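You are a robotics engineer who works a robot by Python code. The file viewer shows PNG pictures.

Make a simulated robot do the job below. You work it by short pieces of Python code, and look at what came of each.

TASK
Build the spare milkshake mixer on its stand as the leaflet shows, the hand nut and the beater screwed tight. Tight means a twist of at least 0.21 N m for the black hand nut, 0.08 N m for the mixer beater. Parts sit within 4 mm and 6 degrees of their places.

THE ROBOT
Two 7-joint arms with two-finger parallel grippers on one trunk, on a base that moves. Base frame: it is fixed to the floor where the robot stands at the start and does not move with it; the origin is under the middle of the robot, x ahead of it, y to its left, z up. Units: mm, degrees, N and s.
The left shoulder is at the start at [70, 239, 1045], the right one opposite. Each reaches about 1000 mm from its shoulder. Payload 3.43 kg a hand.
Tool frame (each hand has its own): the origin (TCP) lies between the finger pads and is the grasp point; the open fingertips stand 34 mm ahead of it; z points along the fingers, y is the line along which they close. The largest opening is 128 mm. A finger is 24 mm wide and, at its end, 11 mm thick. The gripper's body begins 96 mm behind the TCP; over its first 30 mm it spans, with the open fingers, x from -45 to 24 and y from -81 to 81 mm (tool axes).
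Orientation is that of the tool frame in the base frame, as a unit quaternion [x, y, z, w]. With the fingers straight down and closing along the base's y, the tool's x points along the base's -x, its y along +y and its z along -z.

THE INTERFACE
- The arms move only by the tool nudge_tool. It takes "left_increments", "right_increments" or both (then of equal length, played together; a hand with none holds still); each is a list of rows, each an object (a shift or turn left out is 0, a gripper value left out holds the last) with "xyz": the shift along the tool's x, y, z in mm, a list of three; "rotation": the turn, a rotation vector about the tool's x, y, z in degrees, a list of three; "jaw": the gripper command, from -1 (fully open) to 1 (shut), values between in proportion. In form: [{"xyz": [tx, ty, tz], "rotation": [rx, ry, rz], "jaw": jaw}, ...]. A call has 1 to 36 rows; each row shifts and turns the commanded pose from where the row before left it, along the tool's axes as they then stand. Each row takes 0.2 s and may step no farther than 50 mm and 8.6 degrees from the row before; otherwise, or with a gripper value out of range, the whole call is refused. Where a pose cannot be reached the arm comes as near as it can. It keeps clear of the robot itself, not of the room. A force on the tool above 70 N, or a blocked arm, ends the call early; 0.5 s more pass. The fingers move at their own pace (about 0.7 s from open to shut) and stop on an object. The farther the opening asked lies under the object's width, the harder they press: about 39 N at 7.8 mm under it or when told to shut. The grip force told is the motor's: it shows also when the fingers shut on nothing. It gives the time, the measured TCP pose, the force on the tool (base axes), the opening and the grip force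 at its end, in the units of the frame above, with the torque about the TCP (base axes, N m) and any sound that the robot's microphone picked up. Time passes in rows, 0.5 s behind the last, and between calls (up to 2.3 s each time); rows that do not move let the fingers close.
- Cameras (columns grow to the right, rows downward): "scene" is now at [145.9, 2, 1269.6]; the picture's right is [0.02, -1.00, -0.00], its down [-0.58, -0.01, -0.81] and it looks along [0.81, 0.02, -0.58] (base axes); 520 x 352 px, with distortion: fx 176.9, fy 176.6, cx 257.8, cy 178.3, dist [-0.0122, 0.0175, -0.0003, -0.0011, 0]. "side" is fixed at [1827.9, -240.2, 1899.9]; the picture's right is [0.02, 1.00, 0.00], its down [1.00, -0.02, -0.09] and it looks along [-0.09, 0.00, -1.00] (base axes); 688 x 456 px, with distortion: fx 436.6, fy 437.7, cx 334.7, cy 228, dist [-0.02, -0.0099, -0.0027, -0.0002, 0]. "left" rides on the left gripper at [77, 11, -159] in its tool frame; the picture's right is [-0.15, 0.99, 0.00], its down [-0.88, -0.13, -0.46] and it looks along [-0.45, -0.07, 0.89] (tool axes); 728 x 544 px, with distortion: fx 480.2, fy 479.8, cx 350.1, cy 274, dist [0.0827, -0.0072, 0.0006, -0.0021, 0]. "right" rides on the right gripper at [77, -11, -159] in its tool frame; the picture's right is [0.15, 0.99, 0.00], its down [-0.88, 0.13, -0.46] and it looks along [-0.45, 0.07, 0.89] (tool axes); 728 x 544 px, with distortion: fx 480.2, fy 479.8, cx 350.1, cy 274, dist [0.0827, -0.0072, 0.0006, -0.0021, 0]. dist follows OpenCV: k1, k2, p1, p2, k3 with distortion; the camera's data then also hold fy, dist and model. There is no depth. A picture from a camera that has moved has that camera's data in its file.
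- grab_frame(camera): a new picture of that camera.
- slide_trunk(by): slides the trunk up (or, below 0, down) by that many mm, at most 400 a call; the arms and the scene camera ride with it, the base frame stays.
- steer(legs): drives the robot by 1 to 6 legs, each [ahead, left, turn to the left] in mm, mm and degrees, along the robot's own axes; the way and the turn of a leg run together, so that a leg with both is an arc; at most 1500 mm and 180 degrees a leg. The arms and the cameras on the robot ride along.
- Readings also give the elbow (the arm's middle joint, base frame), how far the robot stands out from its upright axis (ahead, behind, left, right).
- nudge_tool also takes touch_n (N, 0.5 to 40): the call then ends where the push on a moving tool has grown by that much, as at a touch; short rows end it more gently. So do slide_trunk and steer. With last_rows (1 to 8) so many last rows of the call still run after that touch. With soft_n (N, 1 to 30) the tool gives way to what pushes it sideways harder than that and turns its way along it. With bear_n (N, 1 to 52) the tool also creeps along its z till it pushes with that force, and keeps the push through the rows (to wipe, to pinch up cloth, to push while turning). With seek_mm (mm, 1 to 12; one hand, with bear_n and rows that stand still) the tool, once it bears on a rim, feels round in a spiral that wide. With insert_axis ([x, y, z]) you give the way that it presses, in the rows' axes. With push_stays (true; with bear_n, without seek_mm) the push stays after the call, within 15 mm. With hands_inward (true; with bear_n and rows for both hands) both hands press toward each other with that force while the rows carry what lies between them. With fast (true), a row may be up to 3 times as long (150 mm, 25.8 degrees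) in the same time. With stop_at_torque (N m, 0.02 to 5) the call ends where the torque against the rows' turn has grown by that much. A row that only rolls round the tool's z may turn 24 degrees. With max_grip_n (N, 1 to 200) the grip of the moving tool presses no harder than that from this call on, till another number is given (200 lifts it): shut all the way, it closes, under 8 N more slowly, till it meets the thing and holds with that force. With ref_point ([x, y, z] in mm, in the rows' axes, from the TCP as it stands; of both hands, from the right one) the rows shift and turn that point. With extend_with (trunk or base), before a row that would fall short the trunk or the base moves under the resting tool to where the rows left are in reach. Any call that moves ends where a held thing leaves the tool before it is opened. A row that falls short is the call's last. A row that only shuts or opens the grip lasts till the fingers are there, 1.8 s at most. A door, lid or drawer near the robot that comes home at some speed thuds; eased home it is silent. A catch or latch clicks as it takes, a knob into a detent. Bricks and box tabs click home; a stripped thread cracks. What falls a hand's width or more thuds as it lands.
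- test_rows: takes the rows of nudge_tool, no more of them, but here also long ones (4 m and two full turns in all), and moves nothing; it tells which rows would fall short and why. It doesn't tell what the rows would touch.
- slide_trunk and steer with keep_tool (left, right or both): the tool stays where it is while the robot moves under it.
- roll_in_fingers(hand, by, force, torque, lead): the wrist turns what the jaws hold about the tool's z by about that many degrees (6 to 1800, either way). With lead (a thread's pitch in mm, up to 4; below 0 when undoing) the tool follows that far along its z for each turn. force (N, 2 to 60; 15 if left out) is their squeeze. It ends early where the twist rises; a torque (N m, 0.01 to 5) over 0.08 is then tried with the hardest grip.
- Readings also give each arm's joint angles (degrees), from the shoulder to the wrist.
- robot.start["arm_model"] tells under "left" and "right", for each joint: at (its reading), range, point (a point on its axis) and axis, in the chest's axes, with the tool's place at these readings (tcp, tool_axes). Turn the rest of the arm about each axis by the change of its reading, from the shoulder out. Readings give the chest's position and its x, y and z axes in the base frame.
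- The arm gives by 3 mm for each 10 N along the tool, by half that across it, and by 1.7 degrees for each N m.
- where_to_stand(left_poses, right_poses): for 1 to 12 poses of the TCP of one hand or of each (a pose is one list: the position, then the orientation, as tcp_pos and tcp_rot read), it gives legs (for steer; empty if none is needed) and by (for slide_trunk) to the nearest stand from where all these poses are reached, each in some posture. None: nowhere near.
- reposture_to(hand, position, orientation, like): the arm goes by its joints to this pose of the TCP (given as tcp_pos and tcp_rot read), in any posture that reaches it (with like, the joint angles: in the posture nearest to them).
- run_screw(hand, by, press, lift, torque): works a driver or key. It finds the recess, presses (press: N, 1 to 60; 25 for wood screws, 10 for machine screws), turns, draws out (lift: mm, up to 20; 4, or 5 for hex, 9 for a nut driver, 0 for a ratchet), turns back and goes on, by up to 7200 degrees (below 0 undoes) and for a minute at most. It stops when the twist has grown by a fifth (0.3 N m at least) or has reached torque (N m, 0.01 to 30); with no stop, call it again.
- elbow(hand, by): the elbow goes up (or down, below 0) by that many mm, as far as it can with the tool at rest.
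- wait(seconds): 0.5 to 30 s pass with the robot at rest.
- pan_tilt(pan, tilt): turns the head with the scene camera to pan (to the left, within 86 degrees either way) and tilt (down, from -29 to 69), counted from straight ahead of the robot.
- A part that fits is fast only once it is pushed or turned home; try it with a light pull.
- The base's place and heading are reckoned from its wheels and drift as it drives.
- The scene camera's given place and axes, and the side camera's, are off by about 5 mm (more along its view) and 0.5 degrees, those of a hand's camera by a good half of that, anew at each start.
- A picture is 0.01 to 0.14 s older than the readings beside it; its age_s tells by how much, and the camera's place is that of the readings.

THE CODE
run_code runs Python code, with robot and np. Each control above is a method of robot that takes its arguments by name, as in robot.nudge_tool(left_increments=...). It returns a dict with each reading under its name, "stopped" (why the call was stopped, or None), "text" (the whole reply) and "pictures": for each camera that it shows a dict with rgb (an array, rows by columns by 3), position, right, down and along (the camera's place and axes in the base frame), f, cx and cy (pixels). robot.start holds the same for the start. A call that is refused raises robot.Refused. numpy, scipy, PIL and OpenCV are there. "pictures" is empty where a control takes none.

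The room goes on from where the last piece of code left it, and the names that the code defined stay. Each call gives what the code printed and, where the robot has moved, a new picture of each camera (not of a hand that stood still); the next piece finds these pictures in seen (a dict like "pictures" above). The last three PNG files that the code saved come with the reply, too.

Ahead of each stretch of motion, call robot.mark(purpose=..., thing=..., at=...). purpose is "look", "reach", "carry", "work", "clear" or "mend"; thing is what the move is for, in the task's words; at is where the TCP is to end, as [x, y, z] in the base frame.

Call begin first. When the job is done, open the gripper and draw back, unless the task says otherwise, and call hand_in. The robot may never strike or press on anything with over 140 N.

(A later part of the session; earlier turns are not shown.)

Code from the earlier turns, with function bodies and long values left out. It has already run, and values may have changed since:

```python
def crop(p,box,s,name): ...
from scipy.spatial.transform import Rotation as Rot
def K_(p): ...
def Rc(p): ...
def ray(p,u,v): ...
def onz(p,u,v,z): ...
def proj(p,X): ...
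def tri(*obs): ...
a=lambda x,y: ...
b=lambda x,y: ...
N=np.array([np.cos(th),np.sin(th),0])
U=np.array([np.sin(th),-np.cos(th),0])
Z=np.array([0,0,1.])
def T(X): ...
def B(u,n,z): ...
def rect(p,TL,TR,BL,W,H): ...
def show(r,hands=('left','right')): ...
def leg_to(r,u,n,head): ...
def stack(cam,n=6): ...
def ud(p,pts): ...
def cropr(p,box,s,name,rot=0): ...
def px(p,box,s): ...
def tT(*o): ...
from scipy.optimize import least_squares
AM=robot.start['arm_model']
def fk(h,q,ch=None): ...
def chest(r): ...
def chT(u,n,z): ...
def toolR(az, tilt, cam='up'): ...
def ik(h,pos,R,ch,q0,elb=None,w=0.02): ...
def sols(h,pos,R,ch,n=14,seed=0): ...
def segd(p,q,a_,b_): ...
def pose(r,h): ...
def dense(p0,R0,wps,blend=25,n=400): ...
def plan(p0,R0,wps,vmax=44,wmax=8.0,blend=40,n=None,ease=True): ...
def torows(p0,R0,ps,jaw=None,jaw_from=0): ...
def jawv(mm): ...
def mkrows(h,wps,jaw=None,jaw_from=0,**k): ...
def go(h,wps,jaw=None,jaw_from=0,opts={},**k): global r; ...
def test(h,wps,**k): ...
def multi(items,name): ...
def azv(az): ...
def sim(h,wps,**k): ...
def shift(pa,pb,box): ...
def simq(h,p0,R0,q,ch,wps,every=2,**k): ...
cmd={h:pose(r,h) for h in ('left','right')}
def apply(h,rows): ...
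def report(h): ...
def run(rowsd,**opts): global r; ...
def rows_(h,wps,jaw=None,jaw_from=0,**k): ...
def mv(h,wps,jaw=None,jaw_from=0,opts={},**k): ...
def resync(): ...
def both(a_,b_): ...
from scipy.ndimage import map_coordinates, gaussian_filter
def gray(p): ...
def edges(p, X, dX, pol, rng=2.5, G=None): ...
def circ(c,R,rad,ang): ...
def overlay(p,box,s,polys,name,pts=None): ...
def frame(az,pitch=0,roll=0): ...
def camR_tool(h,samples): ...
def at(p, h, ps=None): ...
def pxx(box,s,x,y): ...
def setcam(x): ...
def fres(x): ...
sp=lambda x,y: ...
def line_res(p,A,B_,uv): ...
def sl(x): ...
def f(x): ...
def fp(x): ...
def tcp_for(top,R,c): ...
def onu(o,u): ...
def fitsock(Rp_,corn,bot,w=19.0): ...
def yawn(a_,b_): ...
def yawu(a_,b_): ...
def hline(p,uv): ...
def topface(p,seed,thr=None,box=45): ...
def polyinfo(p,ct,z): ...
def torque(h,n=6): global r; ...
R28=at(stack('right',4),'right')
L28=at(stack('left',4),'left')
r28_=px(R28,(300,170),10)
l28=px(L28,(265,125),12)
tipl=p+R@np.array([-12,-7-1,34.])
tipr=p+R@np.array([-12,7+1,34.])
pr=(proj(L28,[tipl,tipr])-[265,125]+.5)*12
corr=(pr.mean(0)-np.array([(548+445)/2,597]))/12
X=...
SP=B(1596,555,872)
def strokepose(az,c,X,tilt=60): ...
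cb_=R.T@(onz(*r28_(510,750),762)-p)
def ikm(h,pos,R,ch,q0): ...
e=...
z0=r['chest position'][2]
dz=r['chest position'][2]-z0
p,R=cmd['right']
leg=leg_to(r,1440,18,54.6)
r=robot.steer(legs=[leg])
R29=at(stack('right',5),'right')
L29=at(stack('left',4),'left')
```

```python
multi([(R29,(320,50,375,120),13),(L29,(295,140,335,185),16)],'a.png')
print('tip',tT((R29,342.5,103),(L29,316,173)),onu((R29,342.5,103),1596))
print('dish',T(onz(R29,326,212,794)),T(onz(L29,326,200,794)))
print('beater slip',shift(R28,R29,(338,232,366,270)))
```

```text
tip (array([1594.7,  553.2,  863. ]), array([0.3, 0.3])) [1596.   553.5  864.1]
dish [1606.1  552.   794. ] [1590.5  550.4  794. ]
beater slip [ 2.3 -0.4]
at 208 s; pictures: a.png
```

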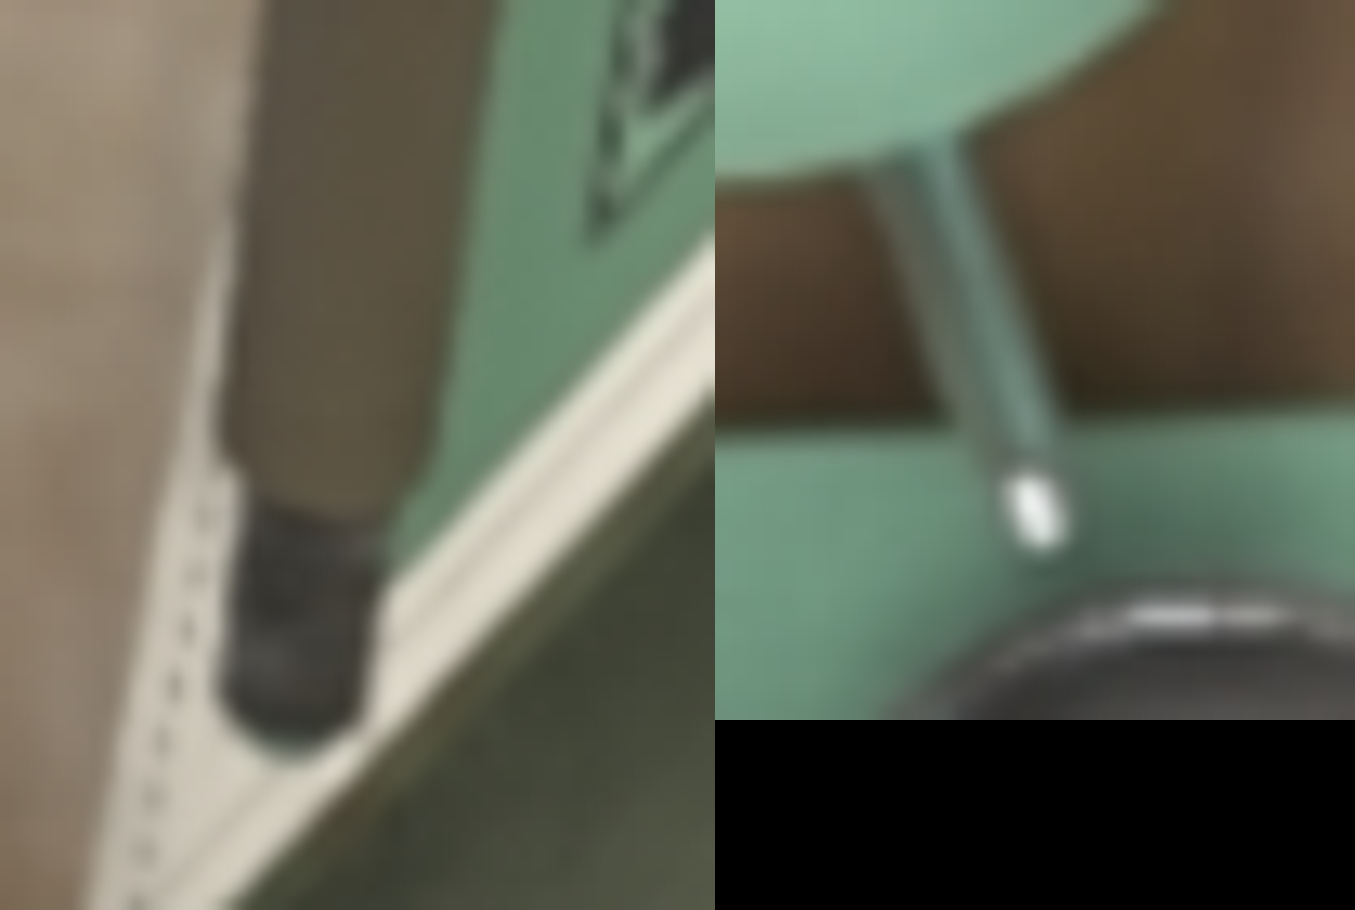

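```python
SPX=B(1595,553.3,0)
def bp(az,z,rad=0,X=None,c=None):
    R=toolR(az,60);return (SPX if X is None else X)+Z*z-azv(az)*rad-R@(cb_ if c is None else c),R
p,R=cmd['right'];b0=p+R@cb_;print(T(b0))
n=19;s_=np.r_[0.5,np.ones(n-2),0.5].cumsum();s_/=s_[-1]
AZ0=-45
ps=[]
p_s,_=bp(90,b0[2],rad=T(b0)[0]-1595);dlt=p-p_s
for s in s_:
    k=min(1,s/0.45);k=k*(2-k)
    pp,RR=bp(90+(AZ0-90)*s,b0[2]+(849-b0[2])*k,rad=(T(b0)[0]-1595)*(1-k)+26*k);ps.append((pp+dlt*(1-k),RR))
rows=torows(p,R,ps);print(max(np.linalg.norm(w['xyz']) for w in rows),max(np.linalg.norm(w['rotation']) for w in rows))
print(robot.test_rows(right_increments=rows)['text'])
ps2=ps[1::2]+[ps[-1],bp(AZ0,865)]+[bp(a_,868) for a_ in np.linspace(AZ0,110,12)[1:]]
print(robot.test_rows(right_increments=torows(p,R,ps2))['text'])
q=np.array(r['right_joint angles'],float)
for i,(pp,RR) in enumerate(ps):
    q,e,pts=ik('right',pp,RR,chest(r),q,w=0.01)
    if i%3==0:print(T(pp),np.round(q),T(pts[3]),T(pts[5]))
```

```text
[1676.8  564.   860. ]
18.365235065198597 7.49983499818496
every row is in reach
every row is in reach
[1689.7  556.8  871.9] [  42.   50.  -80.   73.  -36.   49. -111.] [1993.9  288.4 1188.2] [1893.6  543.4  989.9]
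[1652.3  528.8  865.7] [  33.   55.  -79.   94.  -33.   14. -104.] [2019.3  234.3 1181.2] [1835.6  438.4  983.8]
[1626.7  517.8  862.6] [  23.   53.  -76.  106.  -31.  -18. -101.] [2007.3  202.  1146.9] [1761.5  364.2  980.7]
[1609.9  510.1  862.2] [ 15.  44. -70. 112. -33. -47. -99.] [1962.5  175.6 1090.5] [1675.6  316.5  980.2]
[1592.2  507.7  862.2] [  9.  31. -65. 111. -38. -71. -97.] [1880.   158.1 1030.1] [1578.8  303.7  980.2]
[1575.   512.2  862.2] [  8.  16. -60. 103. -45. -89. -94.] [1776.8  159.2  993.1] [1484.6  328.9  980.2]
[1562.8  520.8  862.2] [  10.    4.  -55.   92.  -49. -101.  -89.] [1692.7  178.8  987.3] [1418.3  376.3  980.2]
at 208 s; pictures: scene, side
```

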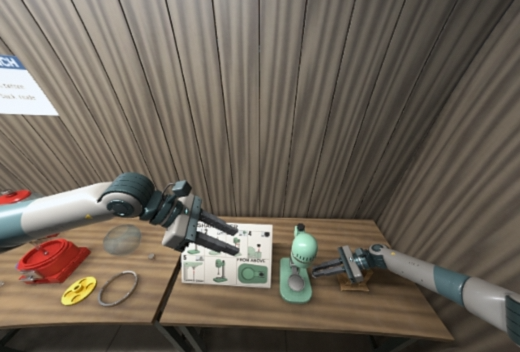

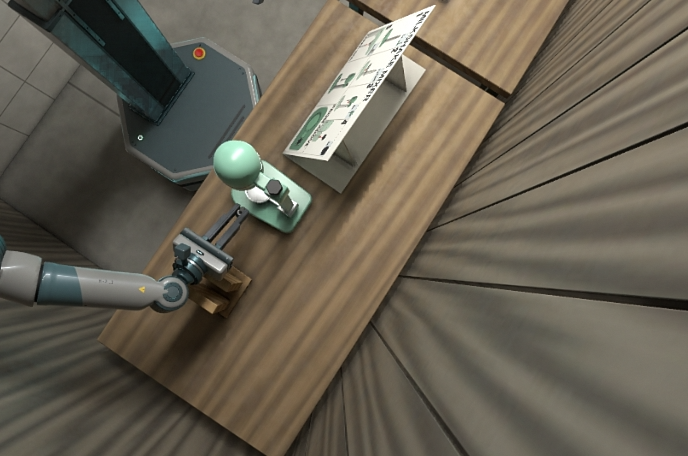

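```python
ps=[]
for s in s_:
    k=min(1,s/0.45);k=k*(2-k);kz=np.clip((s-0.3)/0.5,0,1)
    pp,RR=bp(90+(AZ0-90)*s,b0[2]+(850-b0[2])*kz,rad=(T(b0)[0]-1595)*(1-k)+27*k);ps.append((pp+dlt*(1-k),RR))
run({'right':torows(p,R,ps)})
R30=at(stack('right',5),'right');L30=at(stack('left',4),'left');r30=r
cropr(R30,(300,130,410,290),8,'a.png');cropr(L30,(270,130,370,230),10,'b.png')
```

```text
stopped: None t 211.9 rows [19]
  > right joints allow a turn about the tool's z of: [130.0, -100.0]
right cmdT [1562.1  520.1  863.2] read-cmd [-2.   0.6  1.7] [0.14, -0.06, 0.08] F_T [-0.3 -0.1 -0.4] M_T [0.02, 0.01, -0.02] gap 14.0 grip 16.0
   q [11.0, 5.1, -56.5, 92.9, -48.5, -102.4, -88.2] elbowT [1696.5  181.7  986.6]
at 212 s; pictures: scene, right, side, a.png, b.png
```

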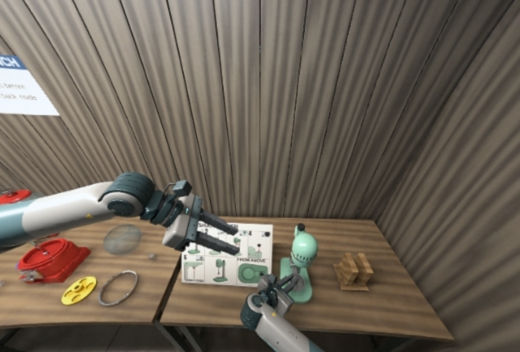

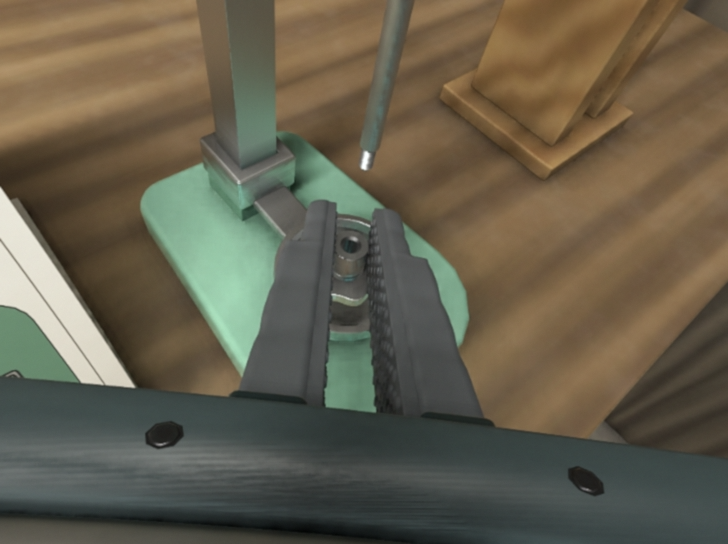

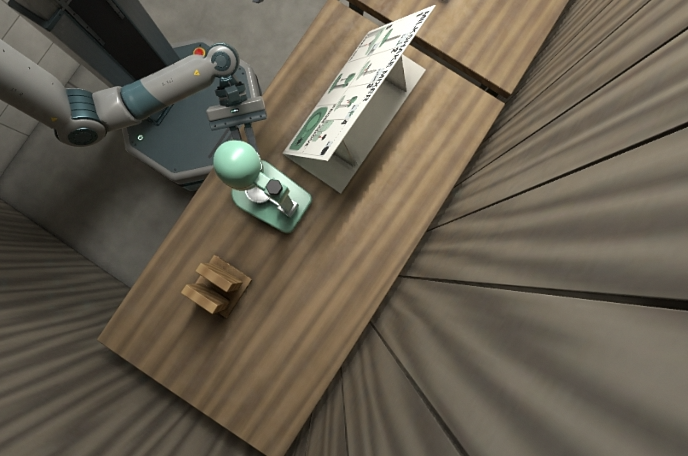

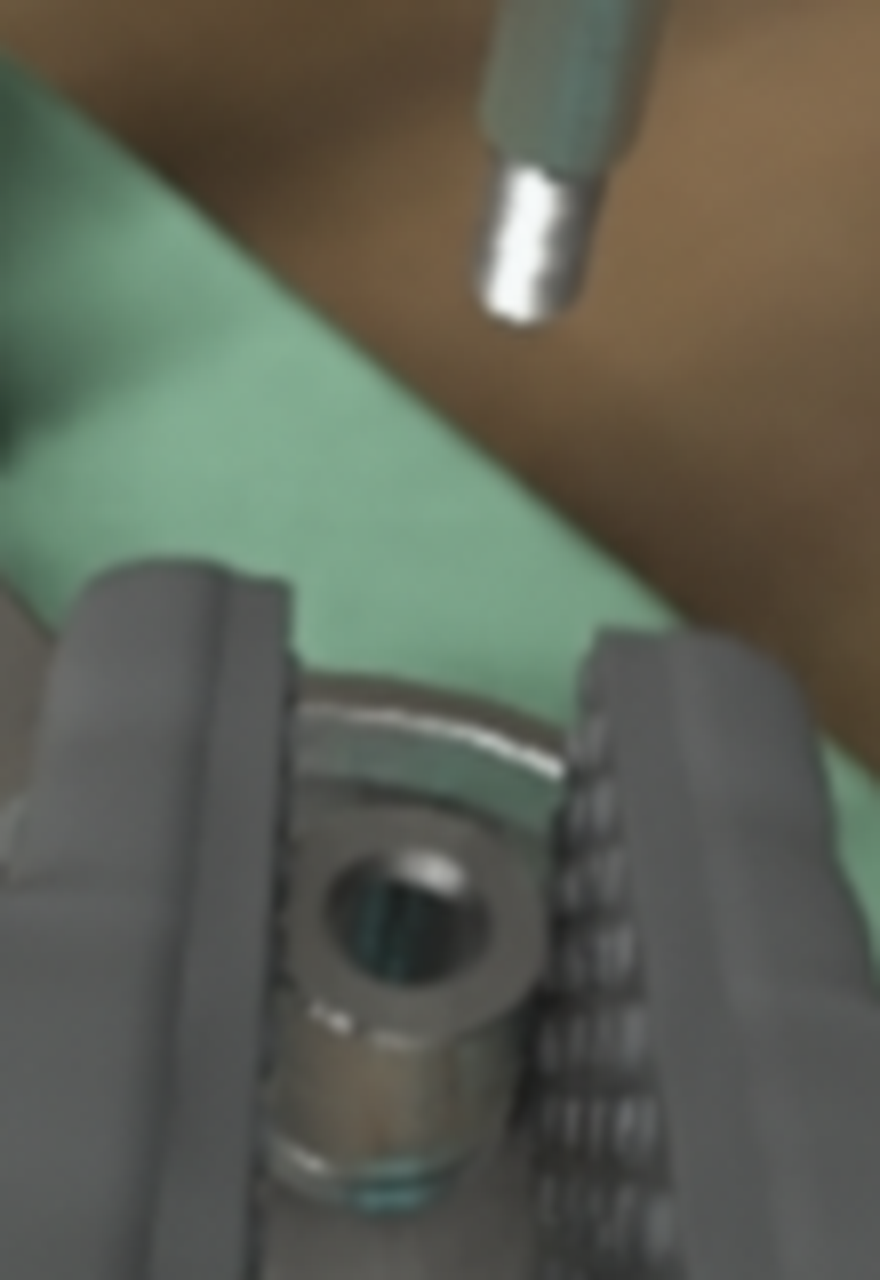

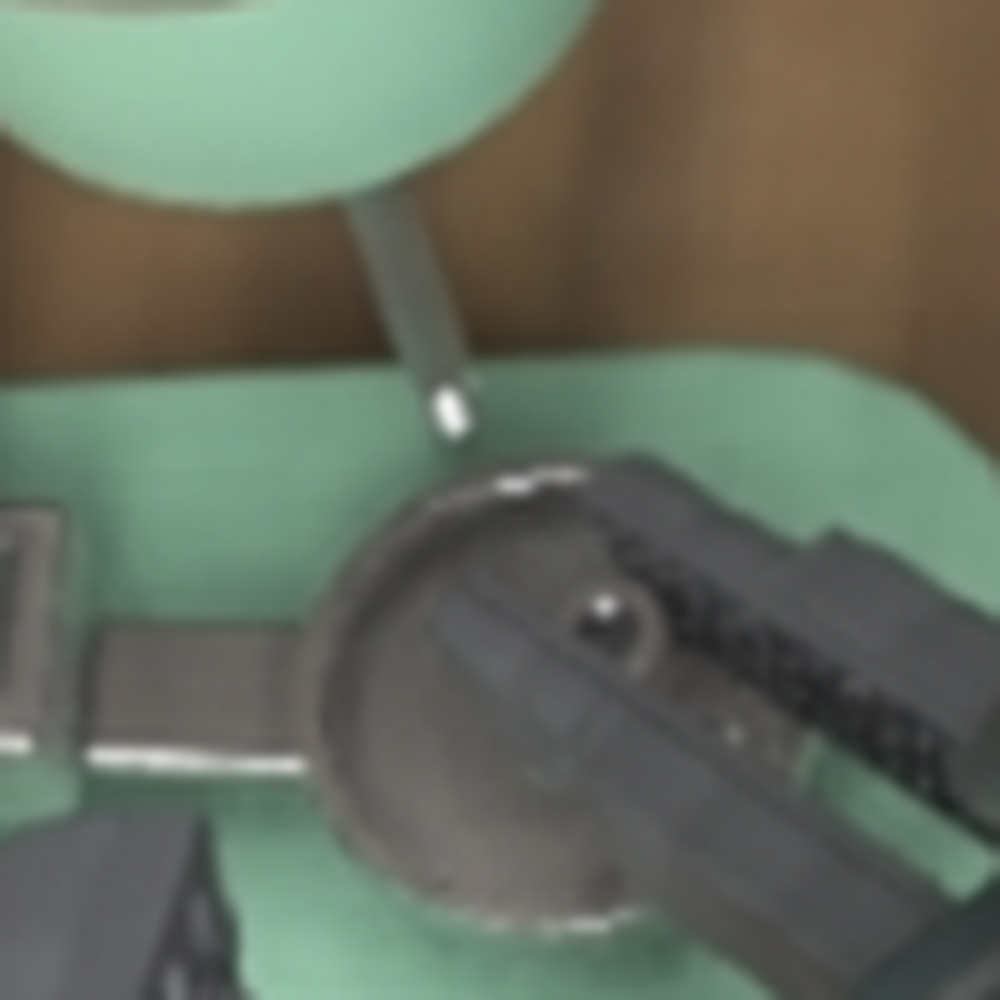

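```python
r30_=px(R30,(300,130),8);r29_=px(R29,(320,50),13)
print('shoulder',tT(r30_(560,133),r29_(328,451)));print('tip',tT(r30_(528,279),r29_(294,687)))
R30r=at(R30,'right',pose(r30,'right'));print('by reading',tT(px(R30r,(300,130),8)(528,279),r29_(294,687)))
print('with left',tT(r30_(528,279),px(L30,(270,130),10)(457,420)),'hole',tT(r30_(409,920),px(L30,(270,130),10)(610,622)),'model',T(cmd['right'][0]+cmd['right'][1]@cb_))
print(proj(R30,cmd['right'][0]+cmd['right'][1]@cb_),r30_(409,920)[1:])
# spindle direction from its silhouette in both views
def axis_plane(p,ys):
    G=gray(p);pts=[]
    for y,x0 in ys:
        xs=np.arange(x0-18,x0+18,0.1);rgb=np.stack([map_coordinates(np.asarray(p['rgb'],float)[...,c],[np.full_like(xs,y),xs],order=3) for c in range(3)],1)
        D=np.linalg.norm(rgb[10:]-rgb[:-10],axis=1);xx=xs[5:-5];m=len(xx)//2
        pts.append((y,xx[:m-40][D[:m-40].argmax()],xx[m+40:][D[m+40:].argmax()]))
    return np.array(pts)
a30=axis_plane(R30,[(y,372+(140-y)*0.2) for y in range(5,141,15)]);print(a30)
a29=axis_plane(R29,[(y,346+(80-y)*0.115) for y in range(4,81,10)]);print(a29)
ns=[]
for P_,A in ((R30,a30),(R29,a29)):
    c=np.polyfit(A[:,0],A[:,1:].mean(1),1);d1=ray(P_,np.polyval(c,5),5)[1];d2=ray(P_,np.polyval(c,80),80)[1];nn=np.cross(d1,d2);ns.append(nn/np.linalg.norm(nn));print('lean',np.degrees(np.arcsin(ns[-1][2])).round(2),T(ns[-1]*10))
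ax=np.cross(*ns);ax/=ax[2];print(np.degrees(T(ax)[:2]).round(2).tolist())
```

```text
shoulder (array([1598.2,  553.5,  876. ]), array([0.1, 0.1]))
tip (array([1598.2,  553.4,  866.2]), array([0.2, 0.2]))
by reading (array([1597.6,  554.2,  866.2]), array([1.1, 1.1]))
with left (array([1595. ,  552.4,  868.4]), array([1.2, 1.2])) hole (array([1575.3,  534.1,  850.2]), array([0.5, 0.5])) model [1575.9  534.2  850. ]
[350.6 244.5] (350.6875, 244.5625)
[[  5.  390.6 413.1]
 [ 20.  382.5 409.5]
 [ 35.  379.7 405.6]
 [ 50.  377.8 402.4]
 [ 65.  374.2 398.7]
 [ 80.  371.5 389.2]
 [ 95.  368.5 391.6]
 [110.  365.6 388.3]
 [125.  363.5 379.7]
 [140.  359.9 381.1]]
[[  4.  344.5 372.1]
 [ 14.  343.5 367.4]
 [ 24.  342.4 364.1]
 [ 34.  341.5 360.5]
 [ 44.  339.9 359.2]
 [ 54.  339.1 366.4]
 [ 64.  338.  364.5]
 [ 74.  336.8 354.6]]
lean 1.06 [-6.3  7.8  0.2]
lean 0.23 [ -0.1 -10.    0. ]
[1.95, 0.21]
at 212 s; pictures: none, as the robot has not moved
```

```python
SPX=B(1597.6,553.2,0)
mv('right',[bp(AZ0,856,rad=4),bp(AZ0,860.5)],vmax=10,blend=4)
R31=at(stack('right',5),'right');L31=at(stack('left',6),'left');r31=r
cropr(R31,(315,185,395,285),12,'a.png');cropr(L31,(290,145,350,205),16,'b.png')
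```

```text
stopped: None t 213.9 rows [5]
  > right joints allow a turn about the tool's z of: [140.0, -100.0]
right cmdT [1583.8  539.1  873.7] read-cmd [-1.4 -0.7  1.2] [0.02, -0.16, 0.12] F_T [ 0.1 -0.1 -1.1] M_T [0.01, -0.02, 0.0] gap 14.0 grip 15.6
   q [12.3, 7.1, -54.7, 94.6, -46.5, -101.5, -90.1] elbowT [1712.4  190.6  989.8]
at 214 s; pictures: scene, right, side, a.png, b.png
```

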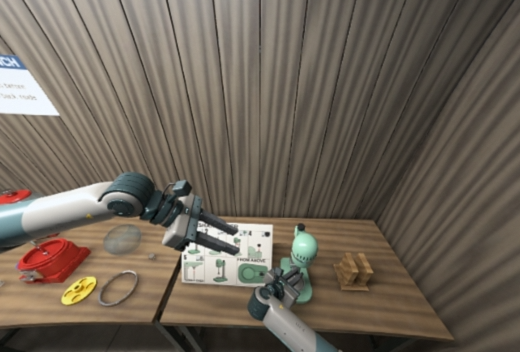

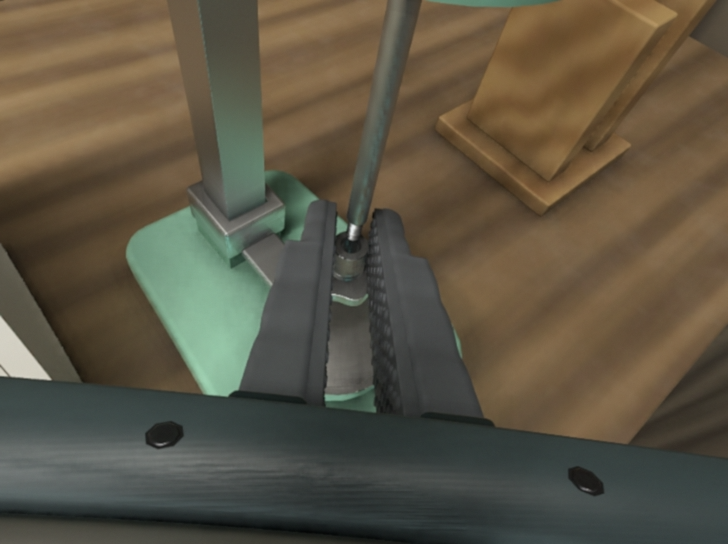

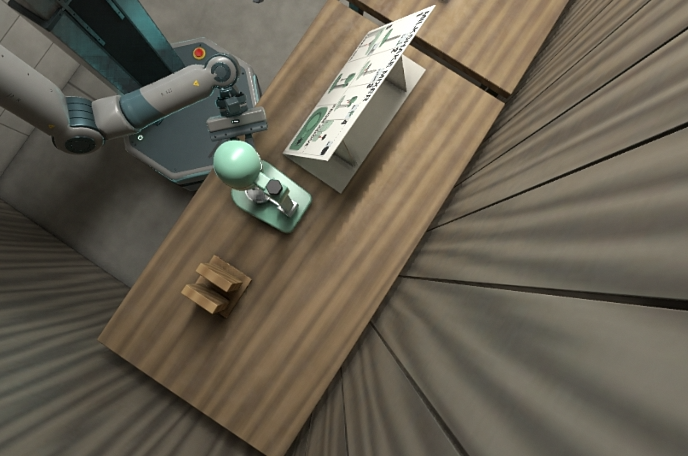

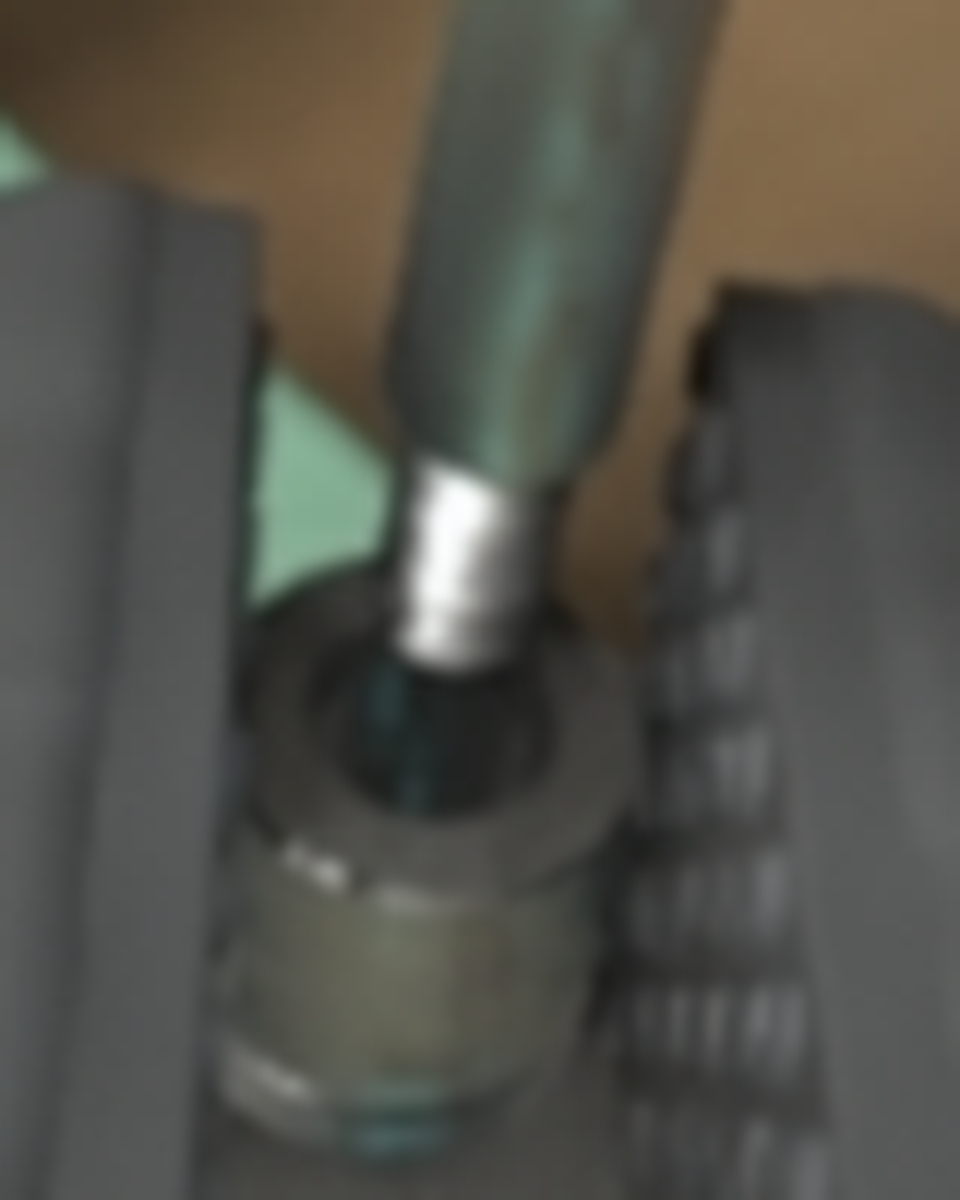

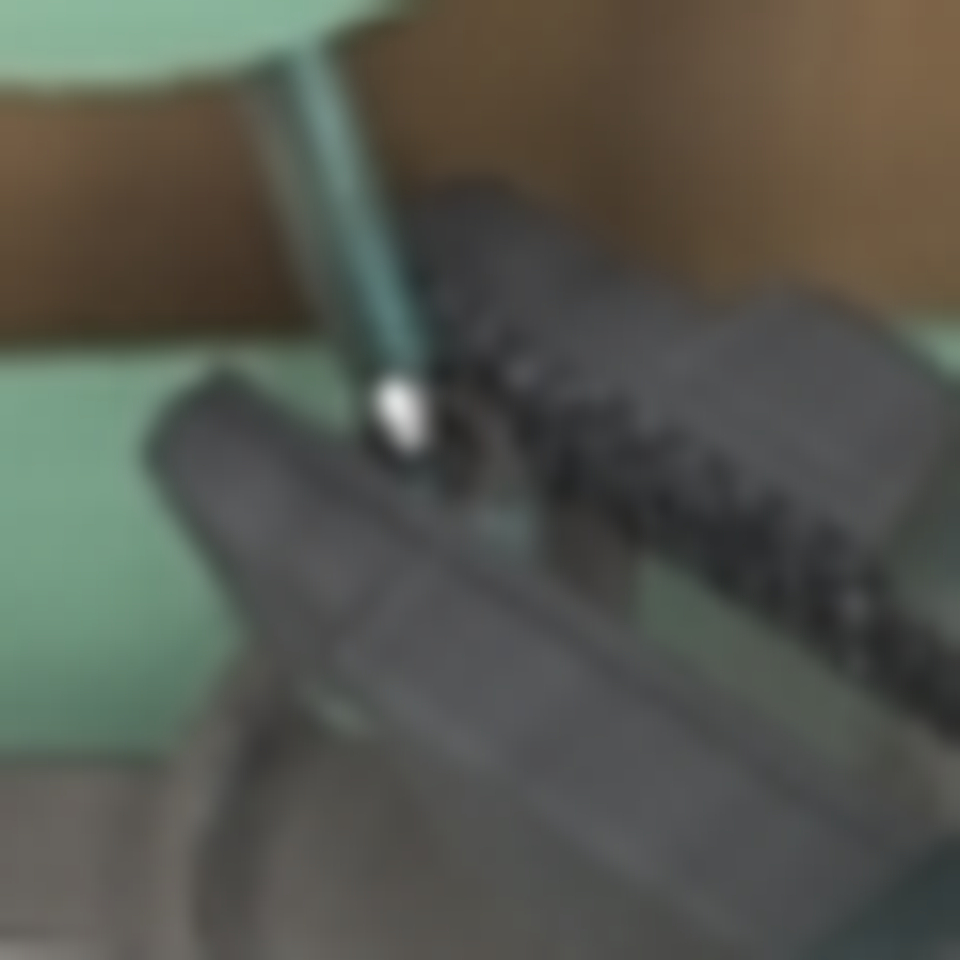

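```python
r31_=px(R31,(315,185),12)
print('shoulder',tT(r31_(505,398),r30_(560,133)),tT(r31_(505,398),r29_(328,451)))
for z in (872,874,876): print(z,T(onz(*r31_(505,398),z)),np.linalg.norm(onz(*r31_(386,382),z)-onz(*r31_(624,414),z)).round(2),np.linalg.norm(onz(*r30_(482,125),z)-onz(*r30_(638,142),z)).round(2),np.linalg.norm(onz(*r29_(220,440),z)-onz(*r29_(436,462),z)).round(2))
print('tip',[T(onz(*r31_(465,600),z)) for z in (864,866)])
```

```text
shoulder (array([1600.6,  555.5,  873.2]), array([0., 0.])) (array([1598.6,  553.6,  876.4]), array([0.2, 0.2]))
872 [1601.4  556.2  872. ] 7.84 7.98 7.92
874 [1600.1  555.1  874. ] 7.73 7.86 7.81
876 [1598.8  554.1  876. ] 7.63 7.74 7.7
tip [array([1599.7,  554.7,  864. ]), array([1598.5,  553.7,  866. ])]
at 214 s; pictures: none, as the robot has not moved
```

```python
SPX=B(1598.9,554.2,0)
robot.mark(purpose='carry',thing='mixer beater',at=list(bp(AZ0,872)[0]))
mv('right',[bp(AZ0,862),bp(AZ0,879)],vmax=1.3,blend=1,ease=False,opts=dict(touch_n=3))
print(T(cmd['right'][0]+cmd['right'][1]@cb_))
R32=at(stack('right',5),'right');r32=r
cropr(R32,(315,185,395,285),12,'a.png')
```

```text
stopped: stopped in row 14 (right hand): the force on the tool changed by as much as was asked; the commanded pose now lies on the row's line, as far along as the tool got t 217.2 rows [15]
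  > right joints allow a turn about the tool's z of: [120.0, -100.0]
  > stopped in row 14 (right hand): the force on the tool changed by as much as was asked; the commanded pose now lies on the row's line, as far along as the tool got
right cmdT [1583.9  540.7  887.2] read-cmd [0. 0. 0.] [0.0, 0.0, 0.0] F_T [-1.7 -0.8 -1.7] M_T [-0.06, 0.04, 0.02] gap 14.0 grip 15.4
   q [10.8, 6.0, -51.6, 96.7, -48.6, -100.6, -93.8] elbowT [1703.5  181.2  988.3]
[1597.7  554.8  874. ]
at 217 s; pictures: scene, right, side, a.png
```

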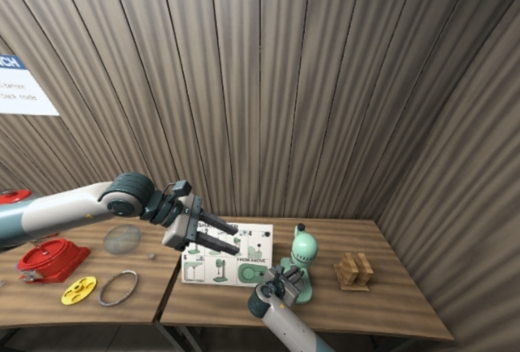

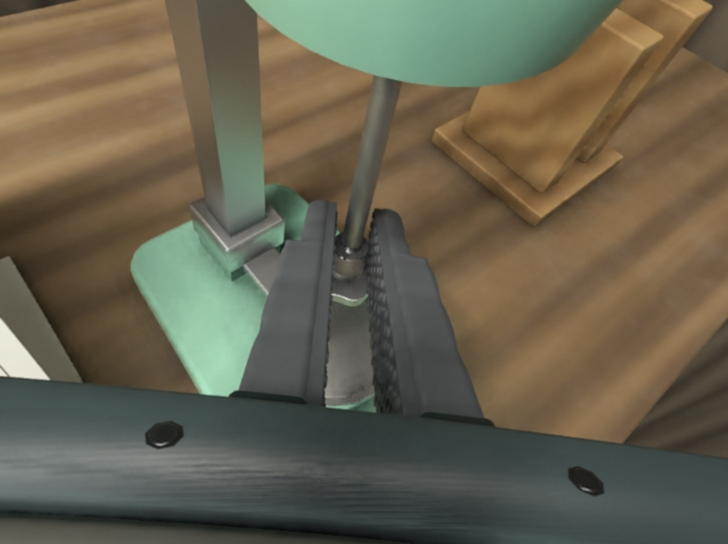

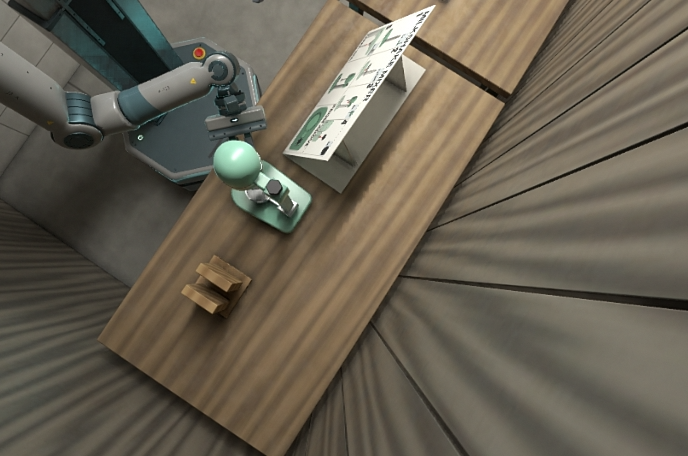

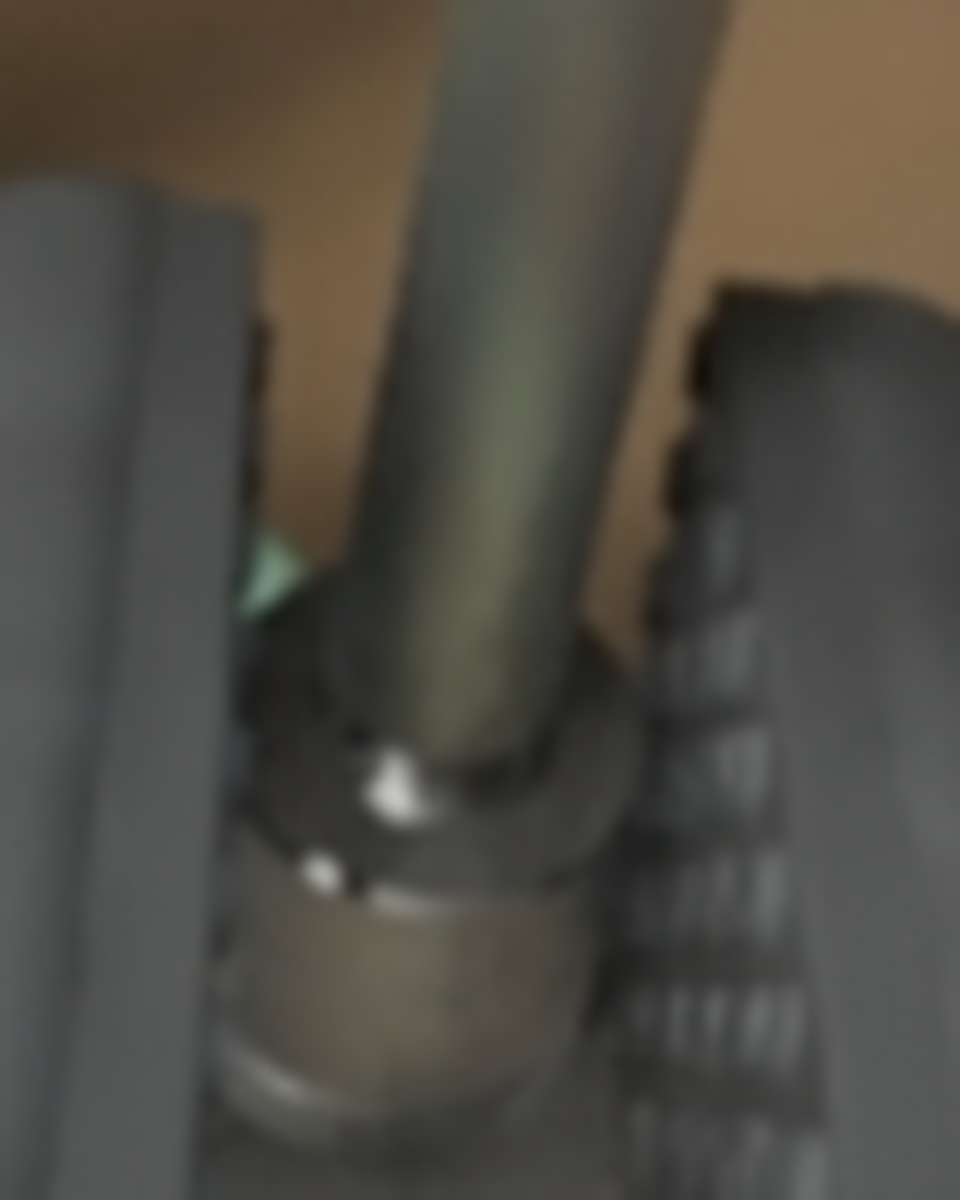

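```python
cmd['right']=bp(AZ0,873)
up_t=toolR(0,60).T@Z;print(up_t,cb_)
def turnrows(deg,rise=0.,step=8.3,shift=None,ease=True):
    m=int(np.ceil(abs(deg)/step))+(1 if ease and abs(deg)>20 else 0)
    v=np.ones(m)
    if ease and m>3:v[0]=v[-1]=0.5
    v/=v.sum();p,R=cmd['right'];X=p+R@cb_;ps=[];sh=np.zeros(3) if shift is None else shift
    for s in v.cumsum():
        RR=Rot.from_rotvec(Z*np.radians(deg*s)).as_matrix()@R;ps.append((X+Z*rise*s+sh*min(1,s*3)-RR@cb_,RR))
    return torows(p,R,ps)
def azof(R): z=R[:,2];return np.degrees(np.arctan2(-(z@U),z@N))
def axisload():
    p,R=cmd['right'];F=np.array(r.get('right_mean force',r['right_contact_force']));M=np.array(r['right_ft_torque'])-np.cross(R@cb_/1000,F)
    print('   az',round(azof(R),1),'beater',T(p+R@cb_),'F(p,y,z)',np.array([F@azv(azof(R)),F@R[:,1],F[2]]),'F_T',T(F),'M axis',T(M).round(3).tolist())
robot.mark(purpose='work',thing='mixer beater',at=list(bp(110,874)[0]))
run({'right':turnrows(50,rise=0.5,shift=B(-0.4,-0.2,0))+[{},{}]},stop_at_torque=0.2);axisload()
R33=at(stack('right',4),'right');r33=r
cropr(R33,(315,200,395,315),10,'a.png')
```

```text
[ 0.9  0.  -0.5] [-1.6 -0.2 23.7]
stopped: None t 219.3 rows [10]
  > right joints allow a turn about the tool's z of: [190.0, -130.0]
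right cmdT [1600.4  534.4  886.7] read-cmd [-1.7  0.3 -0.4] [-0.03, 0.08, -0.04] F_T [-0.7 -0.1 -1.2] M_T [-0.02, 0.02, 0.01] gap 13.9 grip 15.3
   q [11.2, 35.7, -62.2, 114.8, -31.1, -61.8, -104.4] elbowT [1911.4  167.6 1051.9]
   az 5.0 beater [1598.5  554.   873.5] F(p,y,z) [-0.6 -1.3 -0.8] F_T [-1.3 -0.7 -0.8] M axis [0.008, 0.009, -0.016]
at 219 s; pictures: scene, right, side, a.png
```

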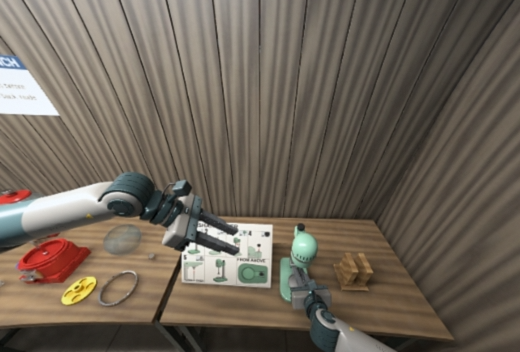

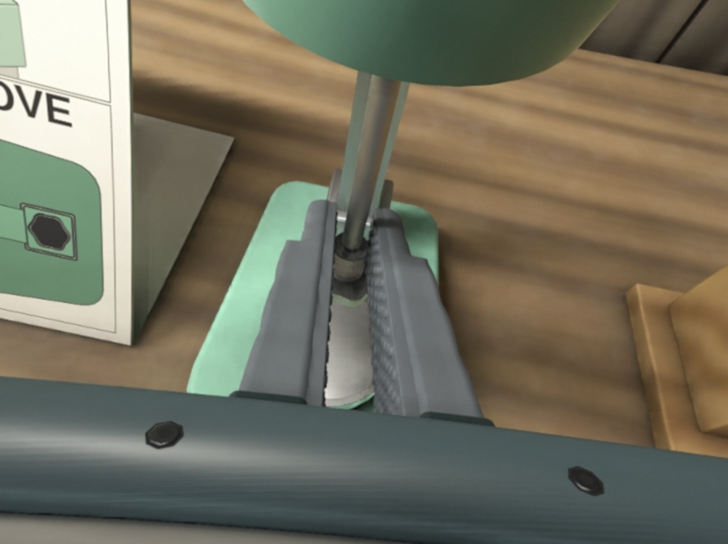

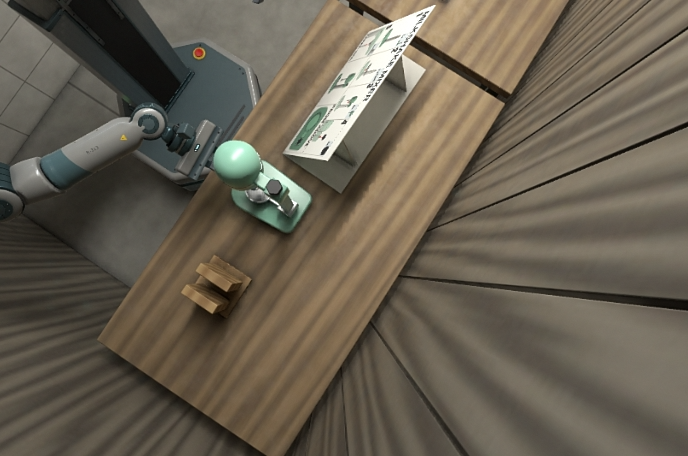

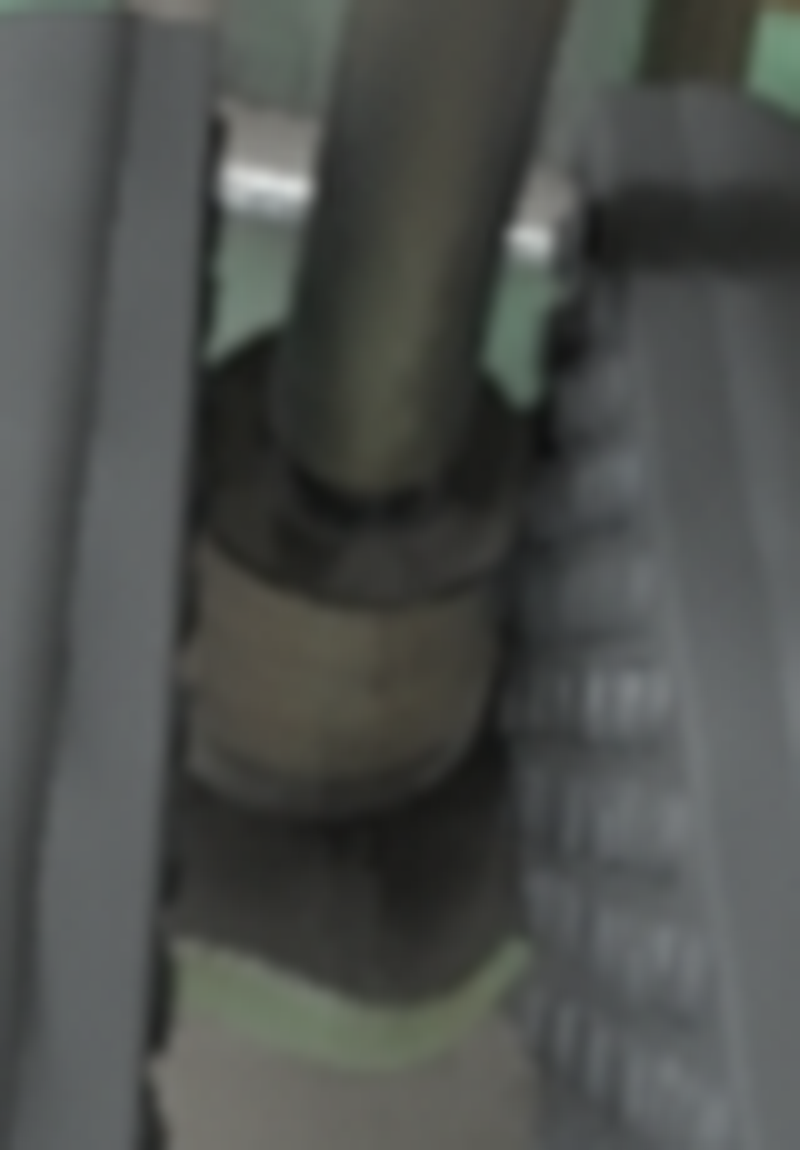

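```python
run({'right':turnrows(103,rise=0.7,shift=B(-0.2,-0.1,0))+[{},{}]},stop_at_torque=0.2);axisload()
R34=at(stack('right',4),'right');r34=r
if not r['stopped']:
    run({'right':[{'xyz':list(-up_t*0.6)}]*3+[{},{},{}]});axisload()
R35=at(stack('right',4),'right');r35=r
multi([(R34,(315,200,395,315),9),(R35,(315,200,395,315),9)],'a.png')
```

```text
stopped: None t 223.0 rows [16]
  > right joints allow a turn about the tool's z of: [310.0, -60.0]
right cmdT [1617.   560.2  887.4] read-cmd [-1.2 -0.3  0.6] [0.33, -0.33, -0.13] F_T [-3.  -2.6 -2. ] M_T [-0.01, 0.0, 0.02] gap 13.4 grip 13.0
   q [61.6, 38.5, -106.4, 66.2, -25.0, 59.0, -121.2] elbowT [1929.2  389.1 1230.5]
   az 108.0 beater [1598.3  553.9  874.2] F(p,y,z) [ 2.6 -0.4 -2.5] F_T [-2.3 -1.2 -2.5] M axis [-0.013, 0.018, 0.012]
stopped: None t 224.2 rows [6]
  > right joints allow a turn about the tool's z of: [310.0, -60.0]
right cmdT [1617.   560.2  885.6] read-cmd [-1.1 -0.2  2.4] [0.42, -0.28, -0.18] F_T [-3.6 -1.9  0.7] M_T [-0.0, 0.04, 0.0] gap 13.4 grip 13.4
   q [61.5, 38.4, -106.4, 66.0, -25.0, 59.2, -121.3] elbowT [1926.3  390.6 1227.5]
   az 108.0 beater [1598.3  553.9  872.4] F(p,y,z) [ 2.8 -1.  -0.2] F_T [-2.4 -1.8 -0.2] M axis [0.022, 0.008, -0.019]
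at 224 s; pictures: scene, right, side, a.png
```

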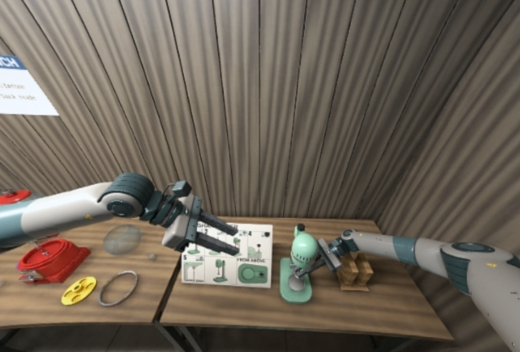

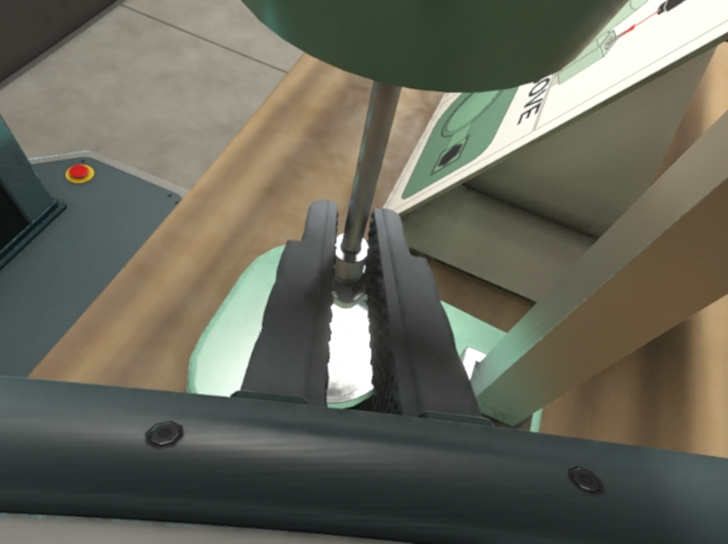

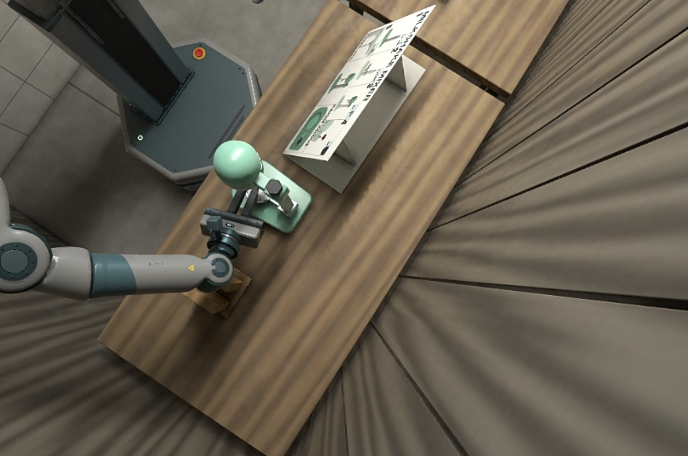

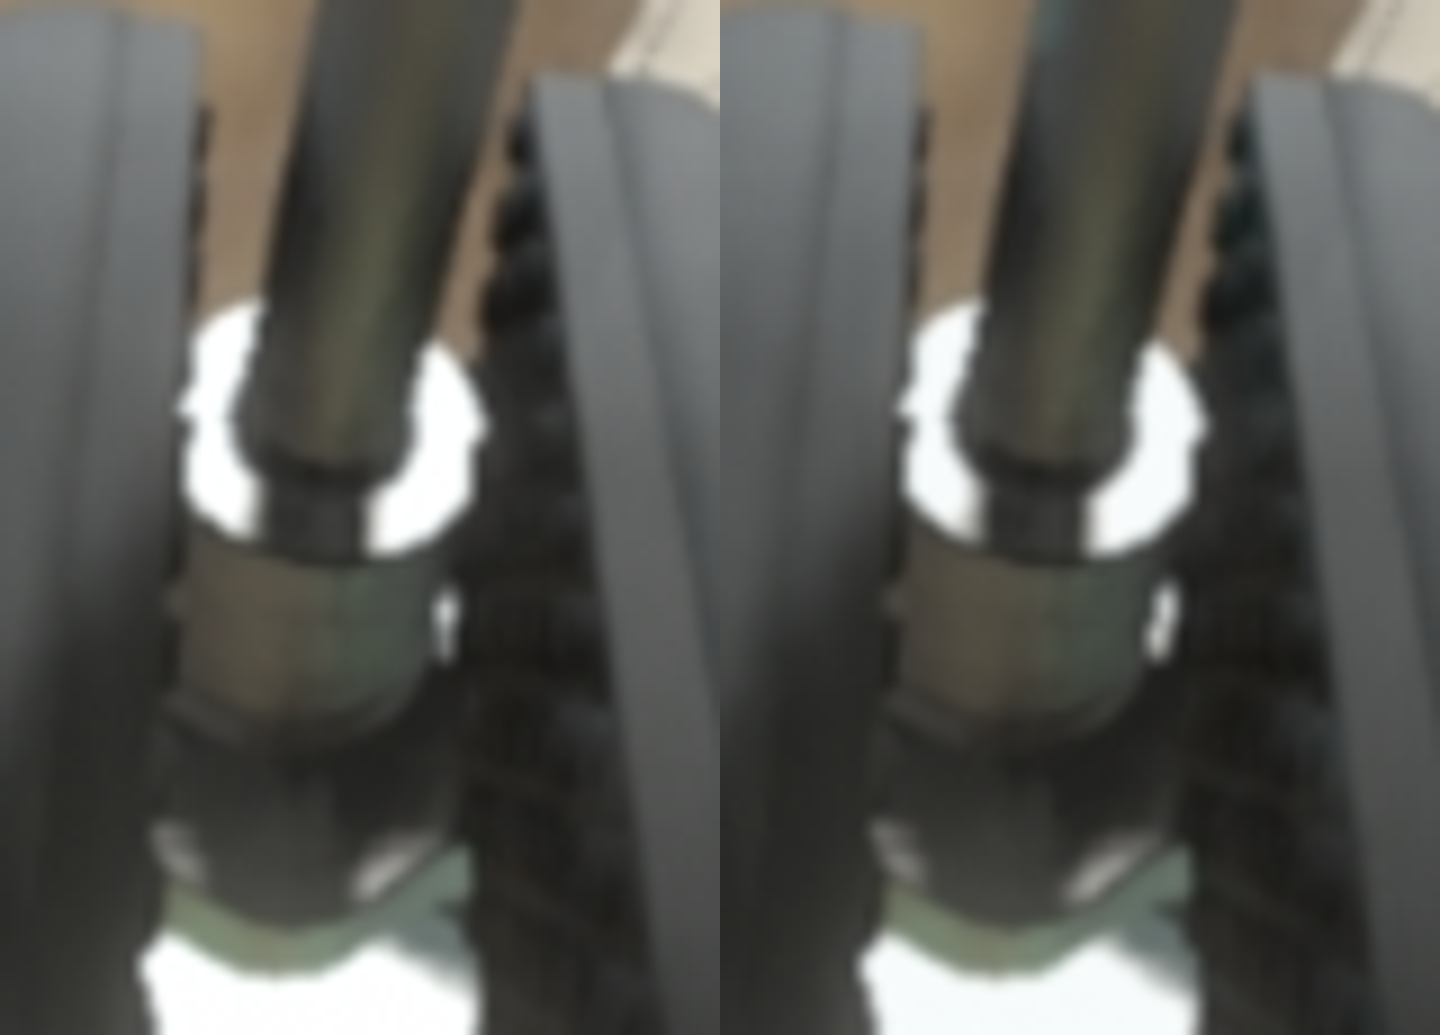

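```python
run({'right':[{'xyz':list(-up_t*0.7)}]*3+[{},{},{}]});axisload()
R36=at(stack('right',4),'right');r36=r
multi([(R34,(315,200,395,315),9),(R36,(315,200,395,315),9)],'a.png')
print('head shift',shift(R34,R36,(280,20,600,110)),shift(R34,R35,(280,20,600,110)))
```

```text
stopped: None t 225.5 rows [6]
  > right joints allow a turn about the tool's z of: [310.0, -60.0]
right cmdT [1617.   560.2  883.5] read-cmd [-1.  -0.   4.2] [0.24, 0.09, -0.19] F_T [-1.5 -1.5  8.5] M_T [-0.07, 0.1, 0.04] gap 13.4 grip 13.1
   q [61.3, 38.3, -106.1, 65.6, -24.8, 59.5, -121.5] elbowT [1926.6  390.7 1226.4]
   az 108.0 beater [1598.3  553.9  870.3] F(p,y,z) [ 1.9 -0.8  7.5] F_T [-1.5 -1.3  7.5] M axis [-0.004, -0.063, 0.025]
head shift [ 0.9 -3.6] [ 0.6 -0.3]
at 226 s; pictures: scene, side, a.png
```

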